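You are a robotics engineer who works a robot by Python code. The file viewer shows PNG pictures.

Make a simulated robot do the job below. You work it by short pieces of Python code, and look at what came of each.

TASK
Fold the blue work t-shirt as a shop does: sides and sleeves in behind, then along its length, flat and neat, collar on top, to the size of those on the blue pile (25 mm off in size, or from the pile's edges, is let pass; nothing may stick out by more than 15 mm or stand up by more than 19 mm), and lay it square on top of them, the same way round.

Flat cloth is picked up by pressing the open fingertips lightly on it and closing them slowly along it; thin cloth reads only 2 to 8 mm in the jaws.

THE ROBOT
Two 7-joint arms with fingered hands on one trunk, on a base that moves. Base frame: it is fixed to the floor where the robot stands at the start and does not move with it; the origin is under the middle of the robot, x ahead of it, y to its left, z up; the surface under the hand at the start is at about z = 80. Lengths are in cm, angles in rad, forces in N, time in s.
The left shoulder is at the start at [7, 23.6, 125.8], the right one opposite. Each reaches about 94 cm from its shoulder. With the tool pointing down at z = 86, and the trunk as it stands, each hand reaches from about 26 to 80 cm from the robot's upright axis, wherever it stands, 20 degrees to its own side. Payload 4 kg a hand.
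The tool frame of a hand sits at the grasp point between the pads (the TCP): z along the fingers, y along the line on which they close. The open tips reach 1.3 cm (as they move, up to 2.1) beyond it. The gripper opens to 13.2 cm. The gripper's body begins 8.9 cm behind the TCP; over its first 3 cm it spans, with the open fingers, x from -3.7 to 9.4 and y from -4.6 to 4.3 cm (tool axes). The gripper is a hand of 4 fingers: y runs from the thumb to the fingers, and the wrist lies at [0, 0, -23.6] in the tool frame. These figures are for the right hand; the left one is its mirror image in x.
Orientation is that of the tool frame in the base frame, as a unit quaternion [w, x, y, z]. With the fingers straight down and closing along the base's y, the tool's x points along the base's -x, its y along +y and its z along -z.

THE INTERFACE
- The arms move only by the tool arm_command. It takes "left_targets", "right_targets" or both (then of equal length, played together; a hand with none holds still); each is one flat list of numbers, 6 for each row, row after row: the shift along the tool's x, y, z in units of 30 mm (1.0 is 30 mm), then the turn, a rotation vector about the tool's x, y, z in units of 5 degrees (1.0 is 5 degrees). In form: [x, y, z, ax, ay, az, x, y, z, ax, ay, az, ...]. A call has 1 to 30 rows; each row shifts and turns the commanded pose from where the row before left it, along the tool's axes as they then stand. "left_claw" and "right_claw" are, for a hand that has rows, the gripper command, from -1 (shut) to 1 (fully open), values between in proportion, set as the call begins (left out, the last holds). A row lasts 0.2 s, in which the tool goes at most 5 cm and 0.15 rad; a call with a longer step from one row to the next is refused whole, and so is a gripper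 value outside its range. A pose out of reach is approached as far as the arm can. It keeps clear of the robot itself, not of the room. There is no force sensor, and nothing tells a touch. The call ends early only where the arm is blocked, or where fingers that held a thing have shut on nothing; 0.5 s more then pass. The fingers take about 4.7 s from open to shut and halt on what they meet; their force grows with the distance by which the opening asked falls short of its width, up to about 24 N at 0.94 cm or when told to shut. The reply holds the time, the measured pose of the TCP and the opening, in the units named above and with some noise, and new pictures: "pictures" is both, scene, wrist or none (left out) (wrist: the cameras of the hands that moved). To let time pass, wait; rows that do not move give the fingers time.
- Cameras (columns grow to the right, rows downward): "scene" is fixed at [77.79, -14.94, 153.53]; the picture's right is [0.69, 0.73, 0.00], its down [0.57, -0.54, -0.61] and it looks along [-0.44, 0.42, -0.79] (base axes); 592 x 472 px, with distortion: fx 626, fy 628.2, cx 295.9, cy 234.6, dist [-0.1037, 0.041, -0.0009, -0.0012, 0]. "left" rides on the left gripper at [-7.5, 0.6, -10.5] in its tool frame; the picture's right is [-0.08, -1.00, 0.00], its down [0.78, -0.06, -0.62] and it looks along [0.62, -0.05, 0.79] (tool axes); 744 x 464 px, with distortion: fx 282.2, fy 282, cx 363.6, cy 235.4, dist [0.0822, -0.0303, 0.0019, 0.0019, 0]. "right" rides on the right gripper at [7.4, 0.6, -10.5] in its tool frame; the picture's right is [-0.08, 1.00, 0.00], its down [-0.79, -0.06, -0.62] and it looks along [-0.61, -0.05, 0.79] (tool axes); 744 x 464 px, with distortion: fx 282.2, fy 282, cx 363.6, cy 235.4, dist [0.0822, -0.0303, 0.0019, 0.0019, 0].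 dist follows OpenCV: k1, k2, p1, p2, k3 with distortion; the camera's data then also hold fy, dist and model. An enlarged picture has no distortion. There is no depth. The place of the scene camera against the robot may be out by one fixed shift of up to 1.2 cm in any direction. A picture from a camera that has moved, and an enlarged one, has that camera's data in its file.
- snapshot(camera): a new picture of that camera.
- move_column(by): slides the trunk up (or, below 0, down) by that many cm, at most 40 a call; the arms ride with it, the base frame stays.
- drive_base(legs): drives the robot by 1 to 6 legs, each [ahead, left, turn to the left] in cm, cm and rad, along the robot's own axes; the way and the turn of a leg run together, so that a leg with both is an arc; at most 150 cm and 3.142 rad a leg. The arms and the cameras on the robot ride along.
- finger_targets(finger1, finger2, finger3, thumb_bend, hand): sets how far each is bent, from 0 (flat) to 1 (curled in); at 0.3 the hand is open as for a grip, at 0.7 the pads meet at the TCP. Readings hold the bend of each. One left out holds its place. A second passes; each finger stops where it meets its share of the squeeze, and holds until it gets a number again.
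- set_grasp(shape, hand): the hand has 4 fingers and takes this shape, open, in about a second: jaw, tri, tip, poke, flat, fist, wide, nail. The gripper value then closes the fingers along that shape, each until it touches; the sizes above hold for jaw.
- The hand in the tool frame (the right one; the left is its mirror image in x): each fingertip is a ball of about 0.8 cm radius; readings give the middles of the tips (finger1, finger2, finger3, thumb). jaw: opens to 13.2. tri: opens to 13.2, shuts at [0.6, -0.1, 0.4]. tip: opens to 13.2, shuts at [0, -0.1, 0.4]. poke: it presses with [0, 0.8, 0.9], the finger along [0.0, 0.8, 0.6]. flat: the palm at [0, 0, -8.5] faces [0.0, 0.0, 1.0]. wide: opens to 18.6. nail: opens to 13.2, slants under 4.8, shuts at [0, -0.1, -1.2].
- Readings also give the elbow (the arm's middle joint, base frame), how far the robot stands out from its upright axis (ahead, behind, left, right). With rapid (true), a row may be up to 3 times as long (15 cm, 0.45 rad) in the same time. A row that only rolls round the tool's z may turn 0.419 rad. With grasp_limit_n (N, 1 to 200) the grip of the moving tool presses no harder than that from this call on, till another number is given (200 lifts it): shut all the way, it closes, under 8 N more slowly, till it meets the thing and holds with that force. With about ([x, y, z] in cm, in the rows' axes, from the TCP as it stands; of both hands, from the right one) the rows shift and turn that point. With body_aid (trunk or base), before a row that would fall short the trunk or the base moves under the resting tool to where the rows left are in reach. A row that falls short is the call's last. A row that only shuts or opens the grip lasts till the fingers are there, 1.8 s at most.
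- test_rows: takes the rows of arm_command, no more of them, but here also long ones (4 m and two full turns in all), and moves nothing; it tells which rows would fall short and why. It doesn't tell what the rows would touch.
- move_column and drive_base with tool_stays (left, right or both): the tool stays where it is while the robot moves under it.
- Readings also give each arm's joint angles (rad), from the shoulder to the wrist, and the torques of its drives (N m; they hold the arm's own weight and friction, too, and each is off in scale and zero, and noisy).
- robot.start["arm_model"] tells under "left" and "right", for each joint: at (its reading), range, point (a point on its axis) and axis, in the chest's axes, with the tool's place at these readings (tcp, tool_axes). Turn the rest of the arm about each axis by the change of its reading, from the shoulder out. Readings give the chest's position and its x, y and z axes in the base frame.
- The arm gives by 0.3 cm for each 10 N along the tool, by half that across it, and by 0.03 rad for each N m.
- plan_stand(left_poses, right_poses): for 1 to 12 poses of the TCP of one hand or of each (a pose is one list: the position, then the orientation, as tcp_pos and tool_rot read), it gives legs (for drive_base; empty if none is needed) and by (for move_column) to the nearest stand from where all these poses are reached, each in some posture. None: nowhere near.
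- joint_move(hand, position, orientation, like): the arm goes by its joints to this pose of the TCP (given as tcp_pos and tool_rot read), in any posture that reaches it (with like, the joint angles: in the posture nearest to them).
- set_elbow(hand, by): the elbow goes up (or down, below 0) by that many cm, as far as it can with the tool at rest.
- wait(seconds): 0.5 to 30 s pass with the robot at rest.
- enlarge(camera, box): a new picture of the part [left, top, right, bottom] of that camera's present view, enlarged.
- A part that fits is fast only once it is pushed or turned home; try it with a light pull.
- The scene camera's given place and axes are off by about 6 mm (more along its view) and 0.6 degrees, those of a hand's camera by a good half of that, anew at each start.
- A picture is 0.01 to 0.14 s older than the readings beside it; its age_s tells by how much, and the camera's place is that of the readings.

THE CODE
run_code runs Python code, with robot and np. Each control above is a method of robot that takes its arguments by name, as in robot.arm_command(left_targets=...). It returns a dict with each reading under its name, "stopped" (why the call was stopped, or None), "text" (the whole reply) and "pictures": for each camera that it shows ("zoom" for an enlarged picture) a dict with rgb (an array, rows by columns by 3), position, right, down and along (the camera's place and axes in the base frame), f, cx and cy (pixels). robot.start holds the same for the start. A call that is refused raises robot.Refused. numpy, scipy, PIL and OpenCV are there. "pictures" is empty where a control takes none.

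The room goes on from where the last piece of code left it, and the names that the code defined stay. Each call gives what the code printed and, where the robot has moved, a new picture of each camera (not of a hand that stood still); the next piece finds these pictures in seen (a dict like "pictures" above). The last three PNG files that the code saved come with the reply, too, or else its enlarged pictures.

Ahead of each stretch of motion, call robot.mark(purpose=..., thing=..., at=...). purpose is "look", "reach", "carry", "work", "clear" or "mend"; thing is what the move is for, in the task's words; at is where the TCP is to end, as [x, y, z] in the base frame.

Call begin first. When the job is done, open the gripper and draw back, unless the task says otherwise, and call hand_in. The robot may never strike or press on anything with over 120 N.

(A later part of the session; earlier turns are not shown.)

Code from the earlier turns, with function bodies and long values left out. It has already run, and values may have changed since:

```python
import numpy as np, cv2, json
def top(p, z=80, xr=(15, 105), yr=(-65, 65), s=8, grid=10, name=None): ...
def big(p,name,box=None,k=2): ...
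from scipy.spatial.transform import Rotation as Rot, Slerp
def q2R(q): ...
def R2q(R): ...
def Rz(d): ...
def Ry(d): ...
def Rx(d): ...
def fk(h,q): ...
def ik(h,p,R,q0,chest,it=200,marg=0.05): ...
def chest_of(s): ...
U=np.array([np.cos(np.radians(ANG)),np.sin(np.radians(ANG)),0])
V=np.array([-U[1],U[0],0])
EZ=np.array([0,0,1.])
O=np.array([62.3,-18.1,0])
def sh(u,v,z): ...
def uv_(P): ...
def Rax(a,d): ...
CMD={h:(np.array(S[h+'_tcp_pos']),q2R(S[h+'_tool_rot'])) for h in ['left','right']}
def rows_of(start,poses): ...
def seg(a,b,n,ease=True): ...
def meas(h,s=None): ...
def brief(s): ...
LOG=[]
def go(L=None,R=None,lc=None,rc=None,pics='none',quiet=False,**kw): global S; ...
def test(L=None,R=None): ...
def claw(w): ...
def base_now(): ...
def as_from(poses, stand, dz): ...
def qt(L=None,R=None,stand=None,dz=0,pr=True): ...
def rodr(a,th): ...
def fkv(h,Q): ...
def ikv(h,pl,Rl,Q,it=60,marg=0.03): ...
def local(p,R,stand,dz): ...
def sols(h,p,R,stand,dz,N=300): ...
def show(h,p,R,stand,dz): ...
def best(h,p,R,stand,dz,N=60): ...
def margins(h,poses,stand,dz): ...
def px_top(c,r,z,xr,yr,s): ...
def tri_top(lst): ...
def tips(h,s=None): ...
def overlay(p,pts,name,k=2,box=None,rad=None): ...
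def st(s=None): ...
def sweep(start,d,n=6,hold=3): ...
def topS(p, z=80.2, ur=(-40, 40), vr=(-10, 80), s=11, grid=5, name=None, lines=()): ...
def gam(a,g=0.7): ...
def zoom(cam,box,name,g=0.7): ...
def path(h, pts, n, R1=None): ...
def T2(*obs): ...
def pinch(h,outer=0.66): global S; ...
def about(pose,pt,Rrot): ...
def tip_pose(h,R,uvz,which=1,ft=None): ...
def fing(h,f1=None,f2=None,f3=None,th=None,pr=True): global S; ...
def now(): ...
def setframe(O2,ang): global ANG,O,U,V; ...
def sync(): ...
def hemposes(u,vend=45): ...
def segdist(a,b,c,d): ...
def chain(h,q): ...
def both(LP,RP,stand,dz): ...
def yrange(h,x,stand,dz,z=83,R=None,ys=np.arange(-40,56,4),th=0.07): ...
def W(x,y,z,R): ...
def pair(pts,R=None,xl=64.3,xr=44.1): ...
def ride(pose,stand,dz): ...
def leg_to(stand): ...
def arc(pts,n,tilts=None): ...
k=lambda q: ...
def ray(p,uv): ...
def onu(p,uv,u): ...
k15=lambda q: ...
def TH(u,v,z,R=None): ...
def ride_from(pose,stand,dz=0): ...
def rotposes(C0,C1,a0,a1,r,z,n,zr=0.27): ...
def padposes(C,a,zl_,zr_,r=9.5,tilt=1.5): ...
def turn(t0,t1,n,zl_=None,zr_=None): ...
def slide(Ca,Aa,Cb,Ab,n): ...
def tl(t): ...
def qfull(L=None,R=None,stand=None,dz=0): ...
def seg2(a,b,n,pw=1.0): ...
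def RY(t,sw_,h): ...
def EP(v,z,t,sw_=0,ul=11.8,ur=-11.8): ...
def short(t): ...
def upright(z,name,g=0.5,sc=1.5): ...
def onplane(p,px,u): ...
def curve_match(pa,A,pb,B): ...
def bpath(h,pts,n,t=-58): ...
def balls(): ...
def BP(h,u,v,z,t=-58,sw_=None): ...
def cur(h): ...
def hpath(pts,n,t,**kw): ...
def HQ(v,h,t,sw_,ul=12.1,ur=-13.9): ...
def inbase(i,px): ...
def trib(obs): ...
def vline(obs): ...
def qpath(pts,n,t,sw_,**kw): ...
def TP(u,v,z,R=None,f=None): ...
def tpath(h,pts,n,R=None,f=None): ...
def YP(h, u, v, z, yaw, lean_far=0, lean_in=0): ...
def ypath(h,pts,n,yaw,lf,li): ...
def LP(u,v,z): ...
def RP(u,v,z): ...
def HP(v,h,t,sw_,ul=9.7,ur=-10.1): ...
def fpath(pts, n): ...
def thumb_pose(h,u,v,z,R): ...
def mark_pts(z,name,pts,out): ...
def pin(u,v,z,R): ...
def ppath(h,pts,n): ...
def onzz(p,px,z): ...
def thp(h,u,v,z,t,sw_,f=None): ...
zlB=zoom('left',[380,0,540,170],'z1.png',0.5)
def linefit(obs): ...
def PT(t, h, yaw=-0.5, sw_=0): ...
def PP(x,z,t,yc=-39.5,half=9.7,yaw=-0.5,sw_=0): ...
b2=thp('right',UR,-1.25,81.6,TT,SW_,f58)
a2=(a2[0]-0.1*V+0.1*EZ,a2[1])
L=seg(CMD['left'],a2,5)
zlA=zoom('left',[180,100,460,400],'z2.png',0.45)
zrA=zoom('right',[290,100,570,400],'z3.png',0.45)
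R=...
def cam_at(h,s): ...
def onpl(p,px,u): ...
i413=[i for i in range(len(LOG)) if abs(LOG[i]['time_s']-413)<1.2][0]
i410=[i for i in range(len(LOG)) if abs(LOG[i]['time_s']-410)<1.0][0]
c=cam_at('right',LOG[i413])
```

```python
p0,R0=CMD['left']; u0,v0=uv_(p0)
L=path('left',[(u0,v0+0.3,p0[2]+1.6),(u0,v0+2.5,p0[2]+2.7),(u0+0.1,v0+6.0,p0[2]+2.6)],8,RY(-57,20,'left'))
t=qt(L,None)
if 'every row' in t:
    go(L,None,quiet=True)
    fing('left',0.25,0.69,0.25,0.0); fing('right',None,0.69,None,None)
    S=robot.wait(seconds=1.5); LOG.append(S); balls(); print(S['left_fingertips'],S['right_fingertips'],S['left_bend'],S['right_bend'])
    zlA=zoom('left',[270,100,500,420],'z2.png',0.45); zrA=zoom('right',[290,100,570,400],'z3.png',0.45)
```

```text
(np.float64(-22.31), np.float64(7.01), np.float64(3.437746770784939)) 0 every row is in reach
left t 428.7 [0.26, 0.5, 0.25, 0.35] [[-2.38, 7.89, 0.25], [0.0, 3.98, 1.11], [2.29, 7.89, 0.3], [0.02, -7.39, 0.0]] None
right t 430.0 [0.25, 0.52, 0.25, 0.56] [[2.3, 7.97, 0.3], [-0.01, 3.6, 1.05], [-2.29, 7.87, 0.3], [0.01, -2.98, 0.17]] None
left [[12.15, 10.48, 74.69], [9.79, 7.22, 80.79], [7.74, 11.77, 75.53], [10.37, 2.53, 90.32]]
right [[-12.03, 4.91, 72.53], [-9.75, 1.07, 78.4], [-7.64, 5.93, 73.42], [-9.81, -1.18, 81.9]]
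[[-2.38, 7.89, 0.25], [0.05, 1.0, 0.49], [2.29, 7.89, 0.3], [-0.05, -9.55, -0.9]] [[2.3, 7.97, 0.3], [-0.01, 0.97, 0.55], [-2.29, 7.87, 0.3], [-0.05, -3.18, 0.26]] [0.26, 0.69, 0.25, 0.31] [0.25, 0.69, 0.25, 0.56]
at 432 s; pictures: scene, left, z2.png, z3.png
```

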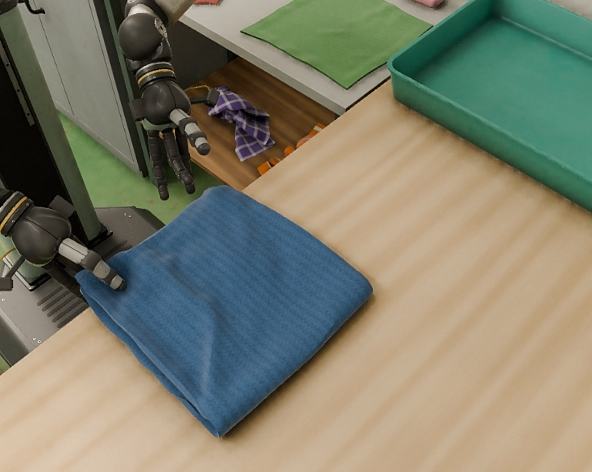

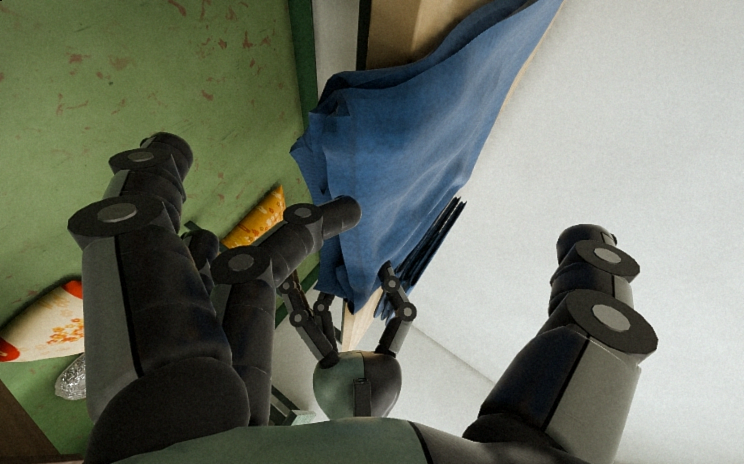

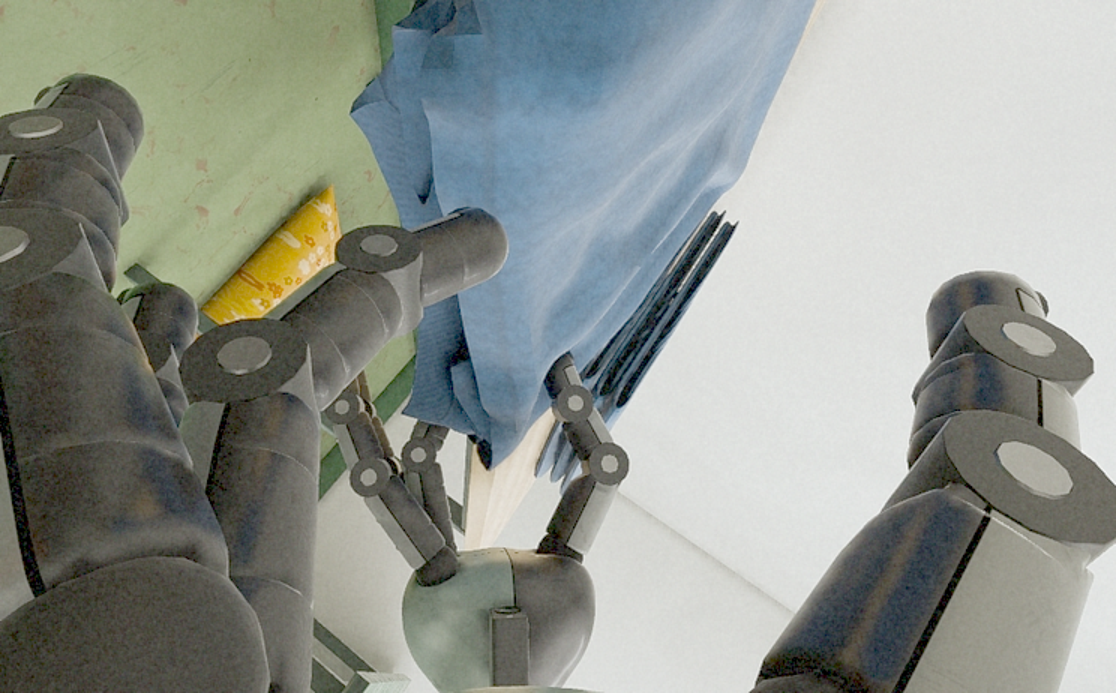

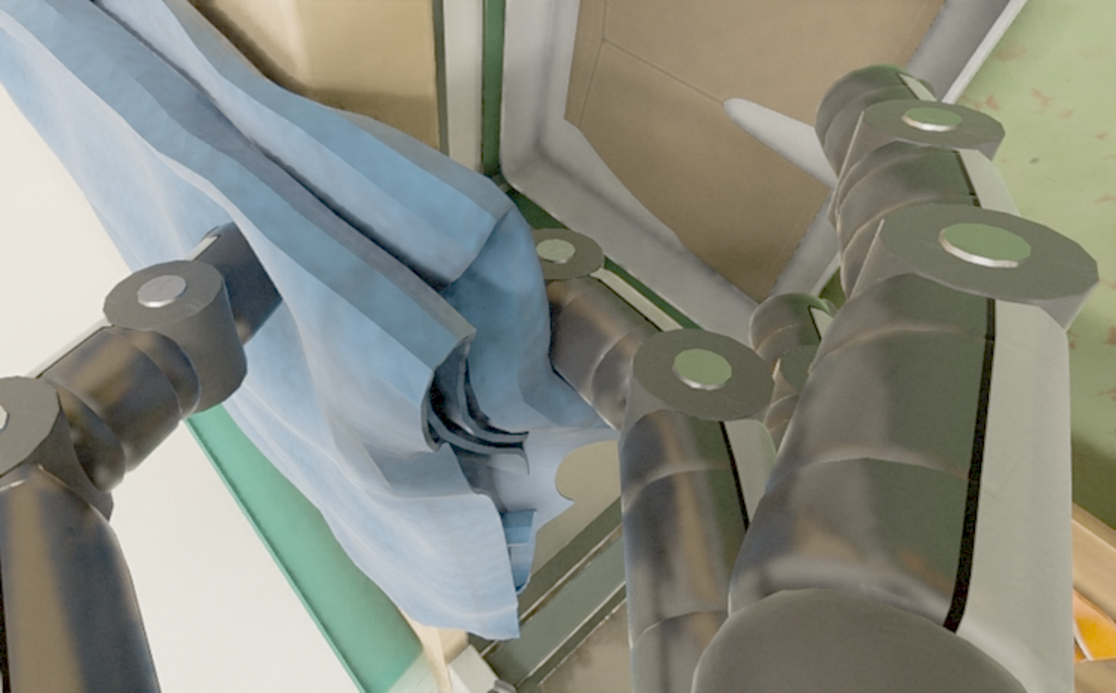

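```python
print('L tip',T2((zlA,(350,112)),(zrA,(575,503))),'L base',T2((zlA,(383,72)),(zrA,(540,535))))
print('R tip',T2((zlA,(402,412)),(zrA,(618,432))))
zl5=zoom('left',[280,50,420,190],'z2.png',0.45); zr5=zoom('right',[400,140,500,260],'z3.png',0.45)
# apron: lower edge line from two views
fB=np.array([0,1.0,0.5])
def bp(h,u,v,z,t,sw_):
    R=RY(t,sw_,h); return (sh(u,v,z)-R@fB,R)
def bpath(h,pts,n):
    R0=CMD[h][1]
    Q=np.array([CMD[h][0]+R0@fB]+[sh(*q[:3]) for q in pts]); W=np.array([np.zeros(3)]+[Rot.from_matrix(RY(q[3],q[4],h)@R0.T).as_rotvec() for q in pts])
    d=np.r_[0,np.cumsum(np.linalg.norm(np.diff(Q,axis=0),axis=1)+4*np.linalg.norm(np.diff(W,axis=0),axis=1)+1e-3)]; d/=d[-1]
    from scipy.interpolate import PchipInterpolator
    cs=PchipInterpolator(d,np.c_[Q,W]); o=[]
    for i in range(1,n+1):
        t=i/n; t=0.5*t+0.5*(3*t*t-2*t**3); x=cs(t); R=Rot.from_rotvec(x[3:]).as_matrix()@R0; o.append((x[:3]-R@fB,R))
    return o
L=bpath('left',[(10.0,6.8,76.5,-62,23),(10.1,5.0,74.0,-64,24),(10.1,2.4,73.8,-64,24),(10.0,-0.6,74.6,-64,24)],14)
qt(L,None)
for p,R in L:
    a=p+R@fB; b=p+R@np.array([0,-9.55,-0.9]); print(np.round(np.r_[uv_(a),a[2],uv_(b),b[2]],1))
```

```text
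L tip (array([ 7.31,  3.41, 73.99]), array([0.34, 0.34])) L base (array([ 9.3 ,  3.15, 75.41]), array([0.4, 0.4]))
R tip (array([-7.11,  5.63, 76.98]), array([0.8, 0.8]))
(np.float64(-22.3), np.float64(7.01), np.float64(3.437746770784939)) 0 every row is in reach
[ 9.8  7.2 80.2 10.3  2.6 89.8]
[ 9.8  7.1 79.5 10.3  2.8 89.2]
[ 9.9  7.1 78.6 10.4  2.9 88.4]
[ 9.9  7.  77.7 10.5  3.  87.5]
[10.   6.8 76.7 10.5  3.  86.6]
[10.   6.5 75.7 10.6  2.8 85.6]
[10.1  5.8 74.5 10.6  2.3 84.6]
[10.1  4.9 74.  10.7  1.5 84. ]
[10.1  3.8 73.9 10.7  0.3 83.9]
[10.1  2.6 73.8 10.7 -0.9 83.8]
[10.1  1.6 73.9 10.6 -1.9 83.9]
[10.1  0.7 74.1 10.6 -2.8 84.1]
[10.  -0.  74.4 10.6 -3.5 84.4]
[10.  -0.6 74.6 10.6 -4.1 84.6]
at 432 s; pictures: scene, z2.png, z3.png
```

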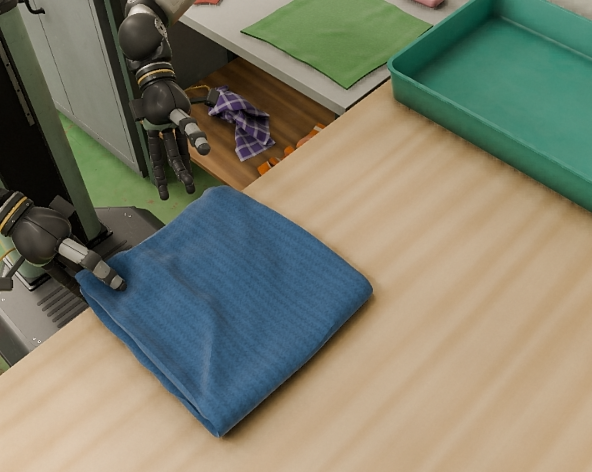

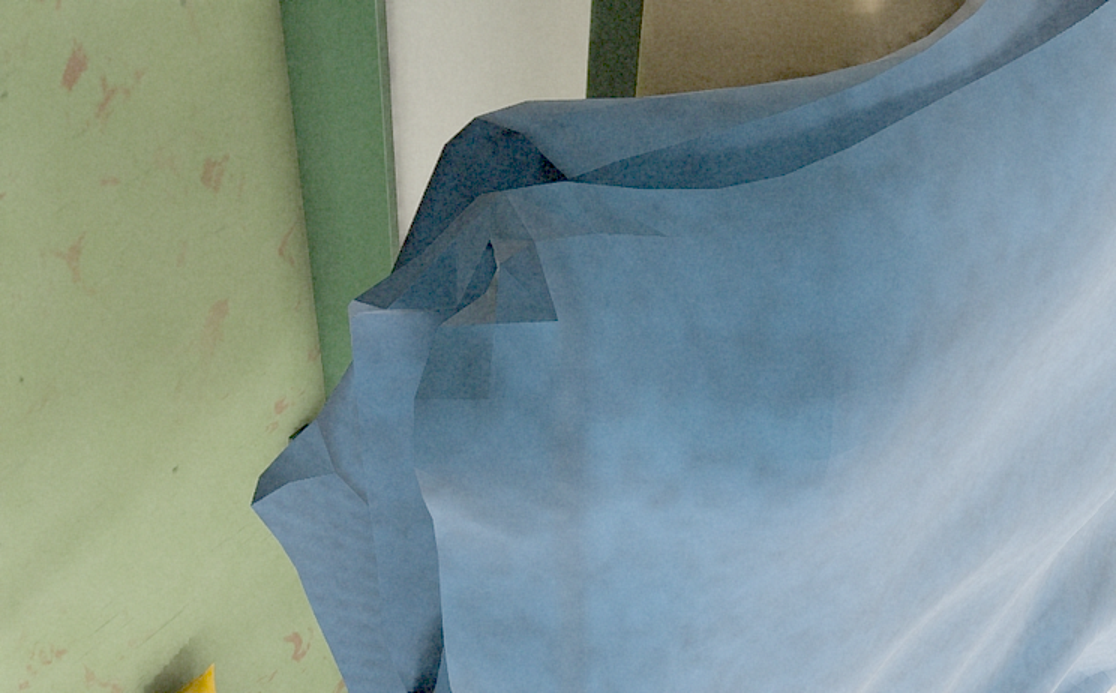

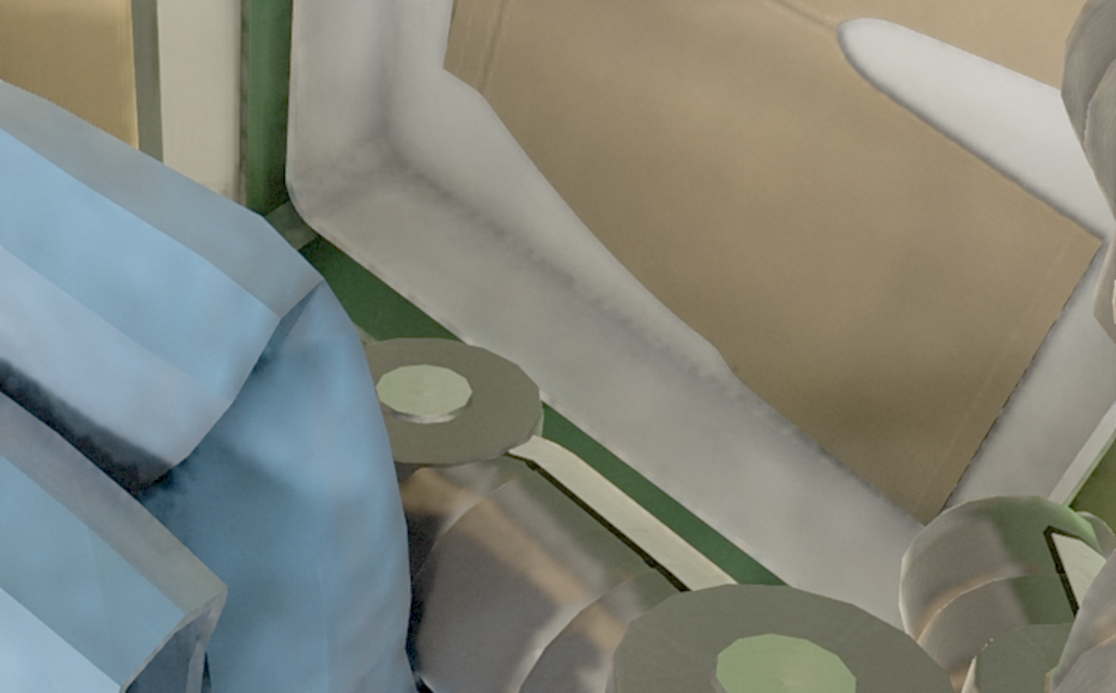

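```python
ap=linefit([(zl5,(590,5)),(zl5,(587,90)),(zlB,(510,5)),(zlB,(347,685))]); print('apron lower edge',ap)
print('top lower edge',linefit([(zl5,(642,5)),(zl5,(637,90)),(zlB,(613,5)),(zlB,(411,685))]))
vin=max(-0.8,ap[0][0]+1.7); print(vin)
L=bpath('left',[(10.0,6.8,76.5,-62,23),(10.1,5.0,74.2,-64,24),(10.1,2.6,74.0,-64,24),(10.0,vin,74.7,-64,24)],15)
t=qt(L,None)
if 'every row' in t and vin<0.5:
    go(L,None,quiet=True); balls(); st()
    zlA=zoom('left',[270,100,500,330],'z2.png',0.45); zrA=zoom('right',[370,300,480,410],'z3.png',0.45)
```

```text
apron lower edge (array([-0.48, 75.9 ]), array([ 0.01, -0.01, -0.01,  0.01]))
top lower edge (array([ 1.41, 77.76]), array([ 0.01, -0.01, -0.02,  0.02]))
1.22
(np.float64(-22.3), np.float64(7.01), np.float64(3.437746770784939)) 0 every row is in reach
at 432 s; pictures: scene
```

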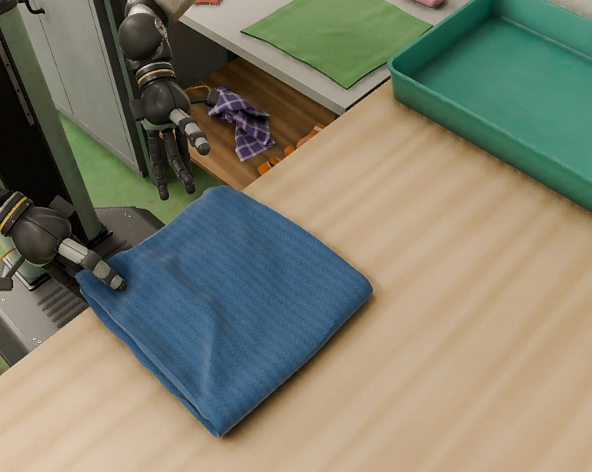

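```python
def linefit2(obs):
    A=[];b=[]
    for p,px in obs:
        c=np.array(p['position']); d=ray(p,px)[0]; cv_=(c-O)@V; dv=d@V
        n=np.array([d[2],-dv]); n/=np.linalg.norm(n); A.append(n); b.append(n@[cv_,c[2]])
    x,res,_,_=np.linalg.lstsq(np.array(A),np.array(b),rcond=None); return np.round(x,2),np.round(np.array(A)@x-b,2)
c425=cam_at('left',LOG[165]); c410=cam_at('left',LOG[156]); c423=cam_at('left',LOG[164])
for c in (c425,c410,c423,zlB,zl5): print(uv_(c['position']),c['position'][2])
print('top',linefit2([(c425,(341.5,100)),(c425,(340.5,160)),(c410,(435,2)),(c410,(389,200)),(c423,(303,115))]))
print('apron',linefit2([(c425,(340.3,100)),(c425,(339.3,160)),(c410,(421,2)),(c410,(382,200))]))
cR425=cam_at('right',LOG[165]); cR413=cam_at('right',LOG[157])
print('R top',linefit2([(cR425,(375,100)),(cR413,(247,2)),(cR413,(290,150))]),'R apron',linefit2([(cR425,(378,100)),(cR413,(271,2)),(cR413,(308,150))]))
```

```text
[20.04  7.74] 83.48932897603149
[19.14  8.5 ] 82.67399492668616
[20.11  7.69] 85.55932897603148
[19.15 10.28] 82.38
[20.53 13.46] 85.35
top (array([ 0.43, 77.23]), array([ 0.  ,  0.02, -0.09,  0.08, -0.02]))
apron (array([-1.78, 75.23]), array([-0.03,  0.01, -0.08,  0.09]))
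R top (array([-0.3 , 77.63]), array([-0.01,  0.08, -0.08])) R apron (array([-3.25, 75.16]), array([-0.  ,  0.06, -0.06]))
at 432 s; pictures: none, as the robot has not moved
```

```python
L=bpath('left',[(10.0,6.8,76.5,-62,23),(10.1,5.0,74.2,-64,24),(10.1,2.6,74.0,-64,24),(10.0,-0.3,74.8,-64,24)],15)
t=qt(L,None)
if 'every row' in t:
    go(L,None,quiet=True); balls(); st()
    zlA=zoom('left',[300,100,530,330],'z2.png',0.45); zrA=zoom('right',[380,300,490,410],'z3.png',0.45)
```

```text
(np.float64(-22.3), np.float64(7.01), np.float64(3.437746770784939)) 0 every row is in reach
left [[12.42, 2.12, 68.2], [10.09, -0.21, 74.72], [8.14, 3.79, 69.01], [10.72, -3.75, 84.74]]
right [[-12.03, 4.89, 72.52], [-9.76, 1.05, 78.39], [-7.64, 5.91, 73.41], [-9.81, -1.2, 81.89]]
left cmd z 75.90 z 75.81 tips z [68.2  74.72 69.01 84.74] ft [ 7.89  0.25  1.    0.49  7.89  0.3  -9.55 -0.9 ] w 16.04 tq [15.16, 4.48, 3.16, 7.32, 1.6, 0.48, 0.02]
right cmd z 79.53 z 79.48 tips z [72.52 78.39 73.41 81.89] ft [ 7.97  0.3   0.97  0.55  7.87  0.3  -3.18  0.26] w 9.86 tq [9.86, 2.3, 4.97, 6.16, 0.91, 0.1, 0.04]
at 435 s; pictures: scene, left, z2.png, z3.png
```

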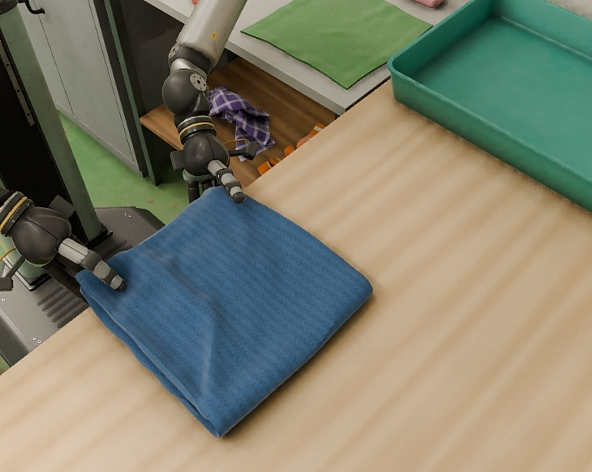

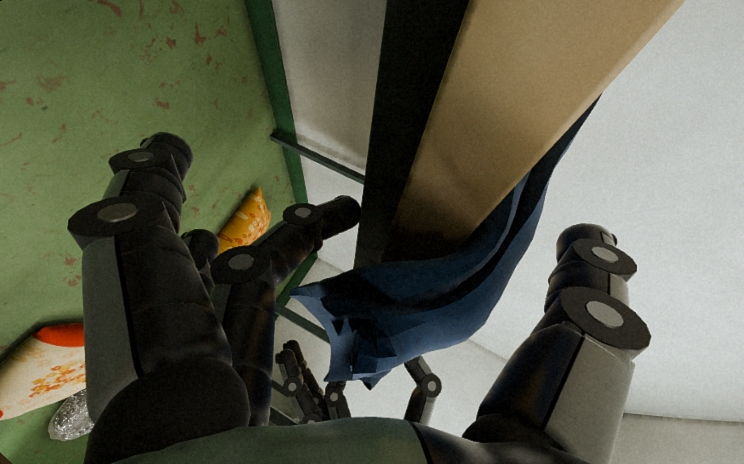

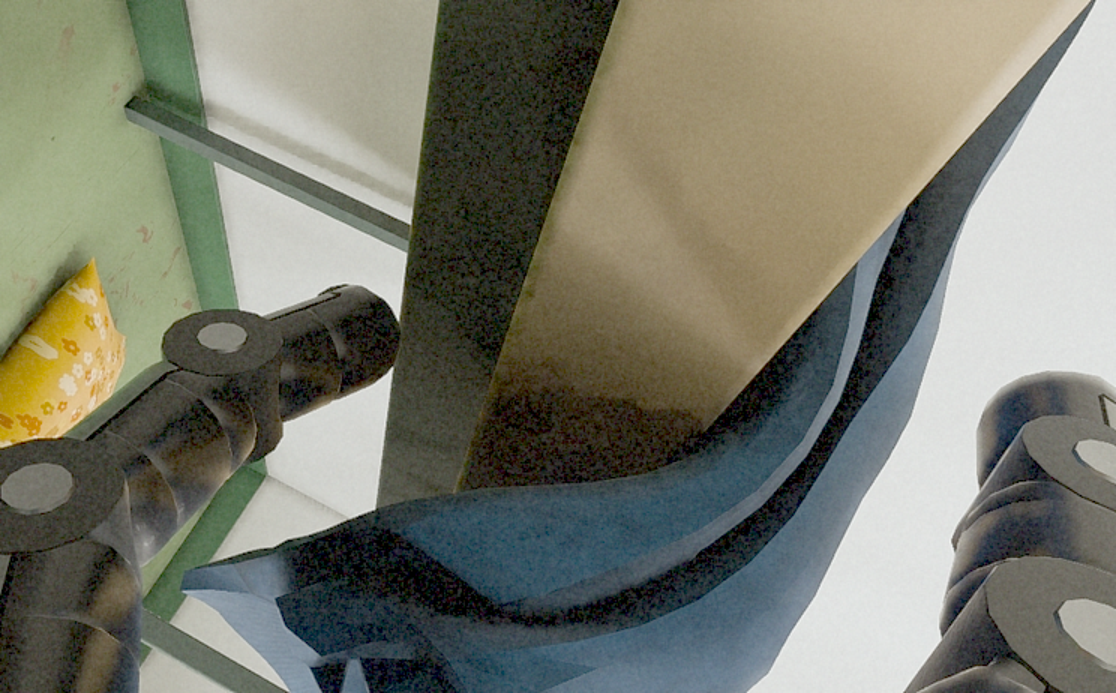

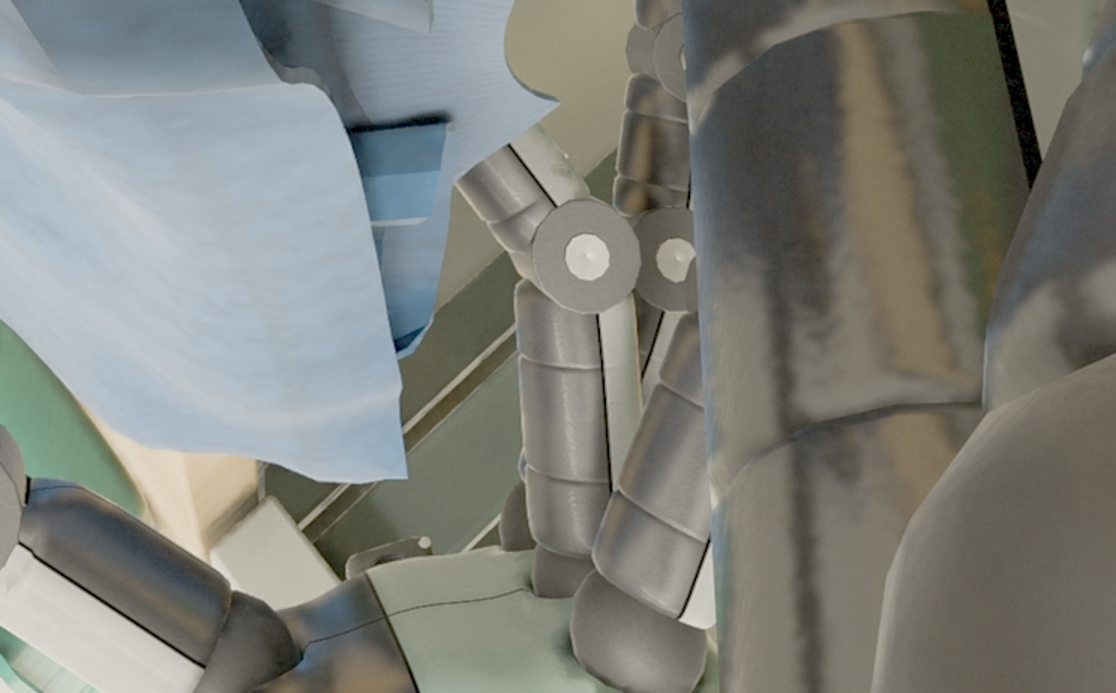

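```python
pl=robot.snapshot(camera='left')['pictures']['left']; p,R=meas('left')
def intool(px,x):
    c=R.T@(np.array(pl['position'])-p); d=R.T@ray(pl,px)[0]; return np.round(c+d*(x-c[0])/d[0],2)
k1=intool((302,212),-1.05); k2=intool((241,262),-1.1); print(k1,k2,intool((352,203),0),intool((343,212),0))
print('edge pts',[onplane(zlA,px,u).tolist() for px,u in [((183,578),7.4),((255,555),9.2),((320,535),11.2),((378,510),13.3)]])
for t_ in (-64,-55,-46,-38):
    Rr=RY(t_,15,'left'); o=[]
    for k in (k1,k2,np.array([0,k2[1],k2[2]-4.5])):
        d=Rr@(np.array([0,k[1],k[2]])-fB); o.append((round(d@V,1),round(d[2],1)))
    d=Rr@(np.array([0,-9.55,-0.9])-fB)
    print(t_,o,'thumb',round(d@V,1),round(d[2],1))
print('table',linefit2([(pl,(470,2)),(pl,(386,258)),(c425,(341.5,100)),(c423,(303,115))]))
```

```text
[-1.05  2.58 -0.98] [-1.1   3.89 -4.01] [0.   0.63 1.67] [0.   1.02 0.81]
edge pts [[7.4, 3.45, 73.81], [9.2, 2.97, 75.07], [11.2, 2.84, 76.13], [13.3, 2.95, 76.91]]
-64 [(np.float64(2.0), np.float64(-0.8)), (np.float64(5.2), np.float64(-0.7)), (np.float64(9.1), np.float64(1.2))] thumb -3.4 10.1
-55 [(np.float64(2.1), np.float64(-0.5)), (np.float64(5.2), np.float64(0.1)), (np.float64(8.8), np.float64(2.6))] thumb -4.9 9.4
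-46 [(np.float64(2.1), np.float64(-0.1)), (np.float64(5.1), np.float64(0.9)), (np.float64(8.3), np.float64(4.0))] thumb -6.4 8.5
-38 [(np.float64(2.1), np.float64(0.2)), (np.float64(5.0), np.float64(1.7)), (np.float64(7.6), np.float64(5.1))] thumb -7.5 7.6
table (array([ 0.5 , 77.32]), array([ 0.04, -0.05,  0.02, -0.02]))
at 435 s; pictures: none, as the robot has not moved
```

```python
L=bpath('left',[(10.1,-0.3,75.55,-58,21),(10.15,0.7,75.9,-56,20),(10.2,1.55,76.6,-56,20),(10.1,1.65,78.0,-57,20),(9.75,1.55,80.2,-55,19),(9.6,1.15,81.3,-51,16),(9.6,0.8,82.0,-46,12)],20)
R0_=bpath('right',[(-9.9,1.15,79.0,-53,17),(-10.2,1.05,80.2,-53,17),(-9.9,0.75,81.4,-50,15),(-9.8,0.4,82.2,-46,12)],11)
R=[CMD['right']]*9+R0_
t=qt(L,R)
if 'every row' in t:
    robot.mark(purpose='reach',thing='shoulders of the folded blue work t-shirt',at=[float(x) for x in (L[-1][0]+R[-1][0])/2])
    go(L,R,quiet=True); balls(); st()
    p=robot.snapshot(camera='scene')['pictures']['scene']
    topS(p,82.0,(-22,22),(-36,14),18,name='z1.png')
    zlA=zoom('left',[220,90,500,400],'z2.png',0.45); zrA=zoom('right',[260,90,540,400],'z3.png',0.45)
```

```text
(np.float64(-22.3), np.float64(7.01), np.float64(3.437746770784939)) 0 every row is in reach
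left [[12.07, 5.41, 76.88], [9.64, 0.82, 82.03], [7.5, 6.08, 77.52], [10.01, -5.56, 90.54]]
right [[-12.11, 5.0, 76.89], [-9.77, 0.31, 82.09], [-7.62, 5.62, 77.6], [-9.74, -2.41, 85.2]]
left cmd z 83.06 z 83.07 tips z [76.88 82.03 77.52 90.54] ft [ 7.89  0.25  1.    0.49  7.89  0.3  -9.55 -0.9 ] w 16.04 tq [15.67, 3.94, 4.86, 8.38, 1.1, 0.32, 0.02]
right cmd z 83.26 z 83.16 tips z [76.89 82.09 77.6  85.2 ] ft [ 7.97  0.3   0.97  0.55  7.87  0.3  -3.16  0.37] w 9.79 tq [11.61, 2.05, 6.99, 7.26, 1.08, 0.3, 0.07]
at 440 s; pictures: scene, right, left, z1.png, z2.png, z3.png
```

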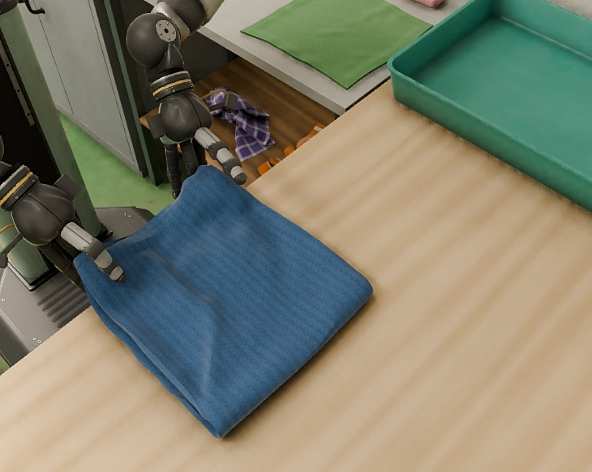

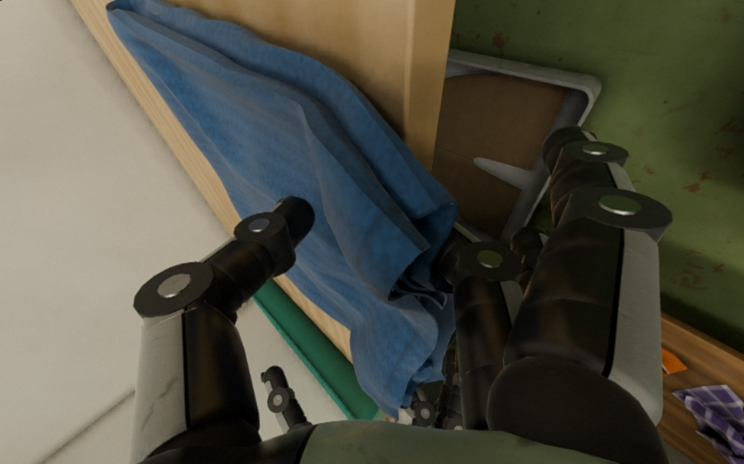

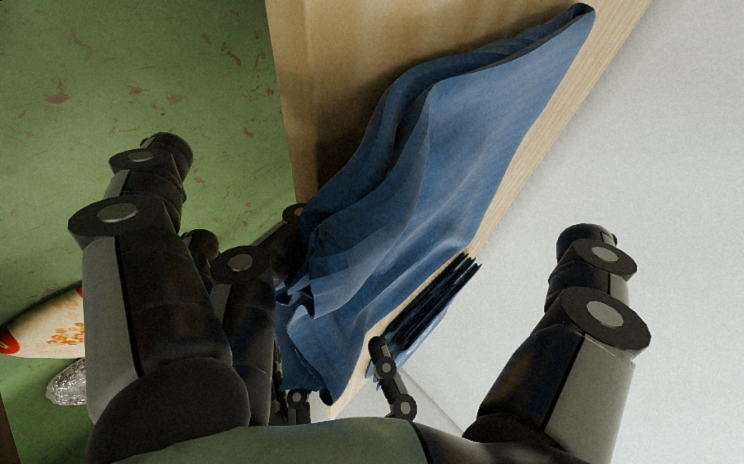

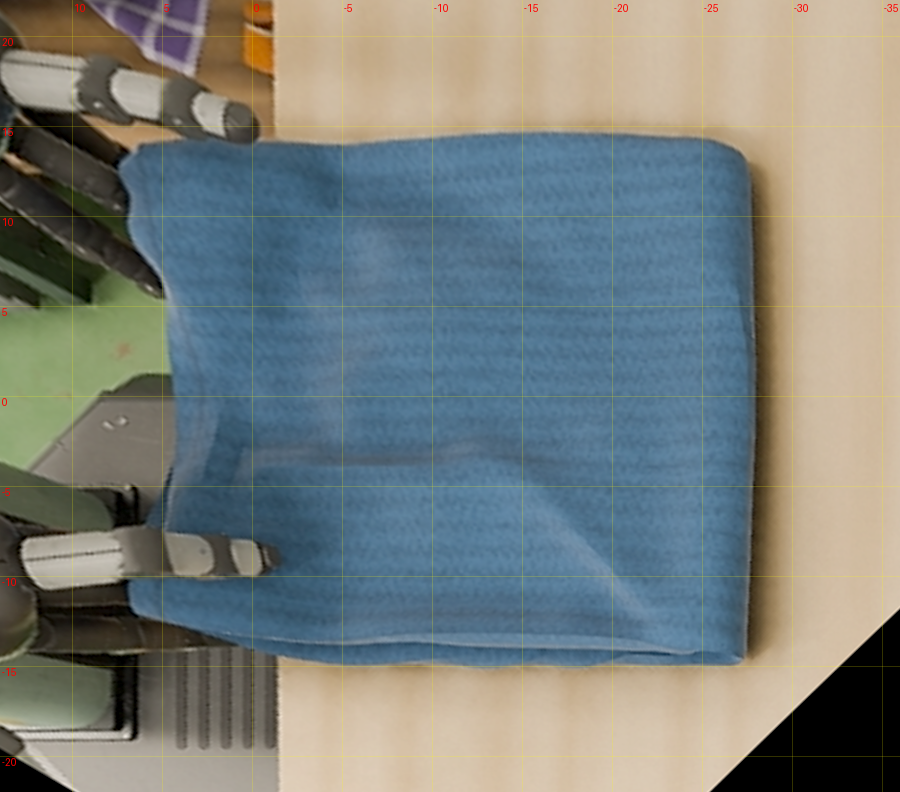

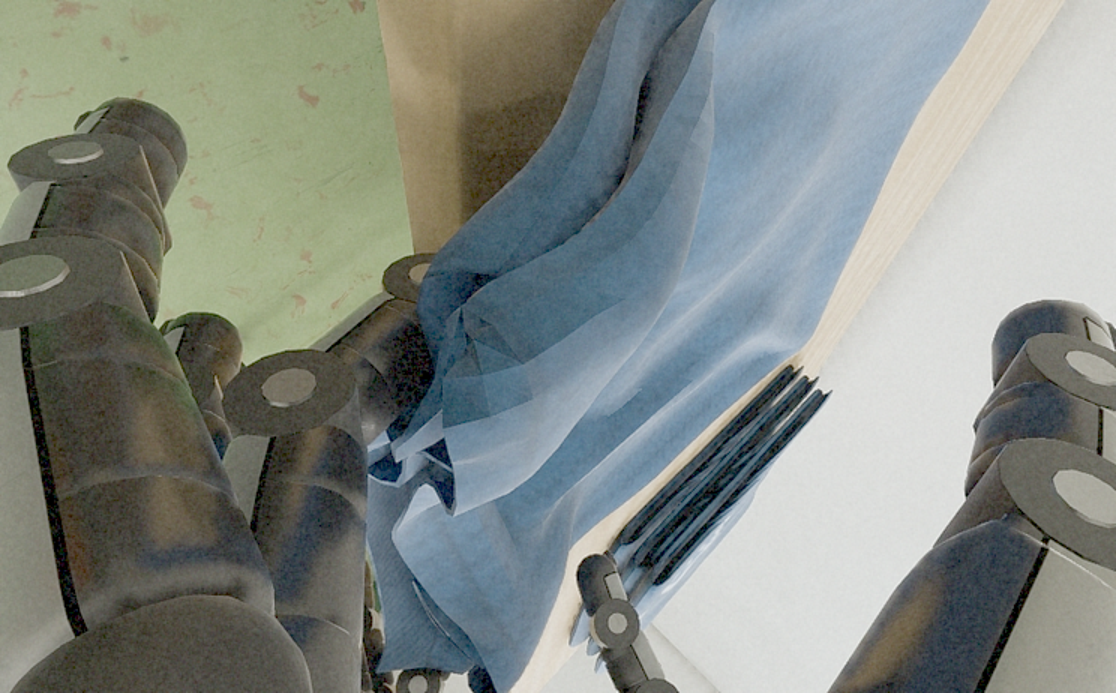

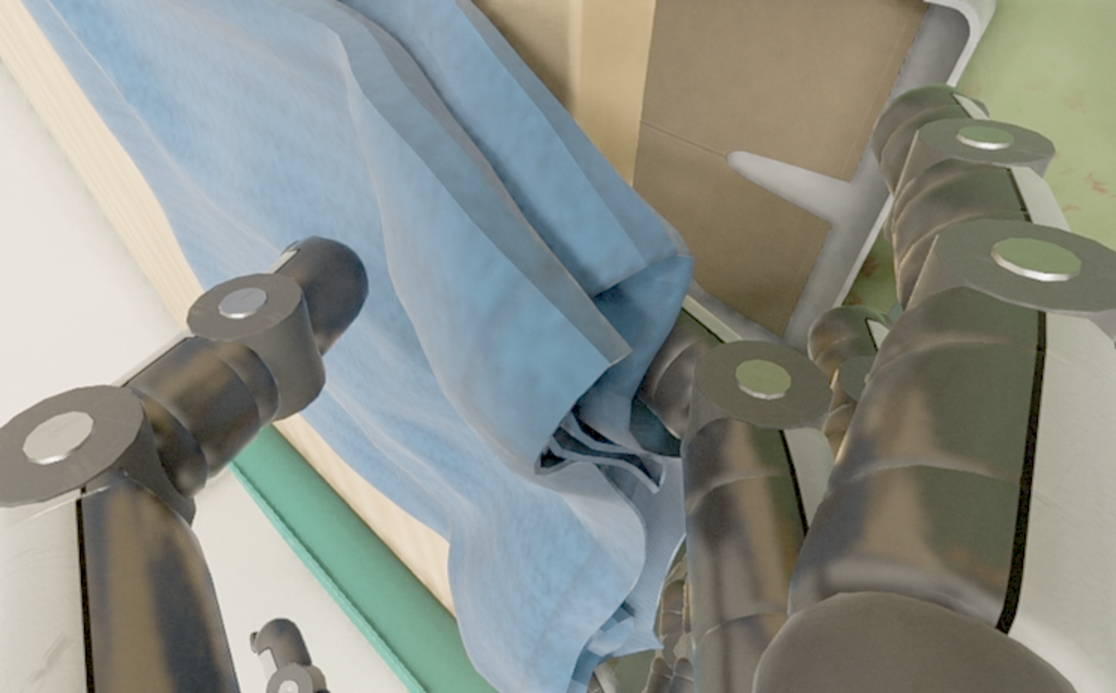

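```python
fing('left',None,None,None,0.70); fing('right',None,None,None,0.70)
S=robot.wait(seconds=1.2); LOG.append(S); balls(); print(S['left_fingertips'],S['right_fingertips'],S['left_bend'],S['right_bend'])
p=robot.snapshot(camera='scene')['pictures']['scene']
topS(p,82.0,(-22,22),(-36,14),18,name='z1.png')
zlA=zoom('left',[220,90,500,400],'z2.png',0.45); zrA=zoom('right',[260,90,540,400],'z3.png',0.45)
```

```text
left t 441.2 [0.26, 0.69, 0.25, 0.66] [[-2.38, 7.89, 0.25], [0.05, 1.0, 0.49], [2.29, 7.89, 0.3], [0.03, -3.14, 1.0]] None
right t 442.1 [0.25, 0.68, 0.25, 0.69] [[2.3, 7.97, 0.3], [0.04, 1.19, 0.63], [-2.29, 7.87, 0.3], [-0.02, -1.34, 0.37]] None
left [[12.07, 5.43, 76.86], [9.66, 0.86, 81.82], [7.5, 6.1, 77.5], [9.73, -0.76, 83.69]]
right [[-12.11, 5.01, 76.88], [-9.81, 0.41, 81.86], [-7.62, 5.63, 77.59], [-9.79, -1.15, 83.87]]
[[-2.38, 7.89, 0.25], [0.0, 1.15, 0.6], [2.29, 7.89, 0.3], [-0.04, -1.32, 0.45]] [[2.3, 7.97, 0.3], [0.04, 1.19, 0.63], [-2.29, 7.87, 0.3], [-0.02, -1.34, 0.37]] [0.26, 0.68, 0.25, 0.7] [0.25, 0.67, 0.25, 0.69]
at 444 s; pictures: scene, right, left, z1.png, z2.png, z3.png
```

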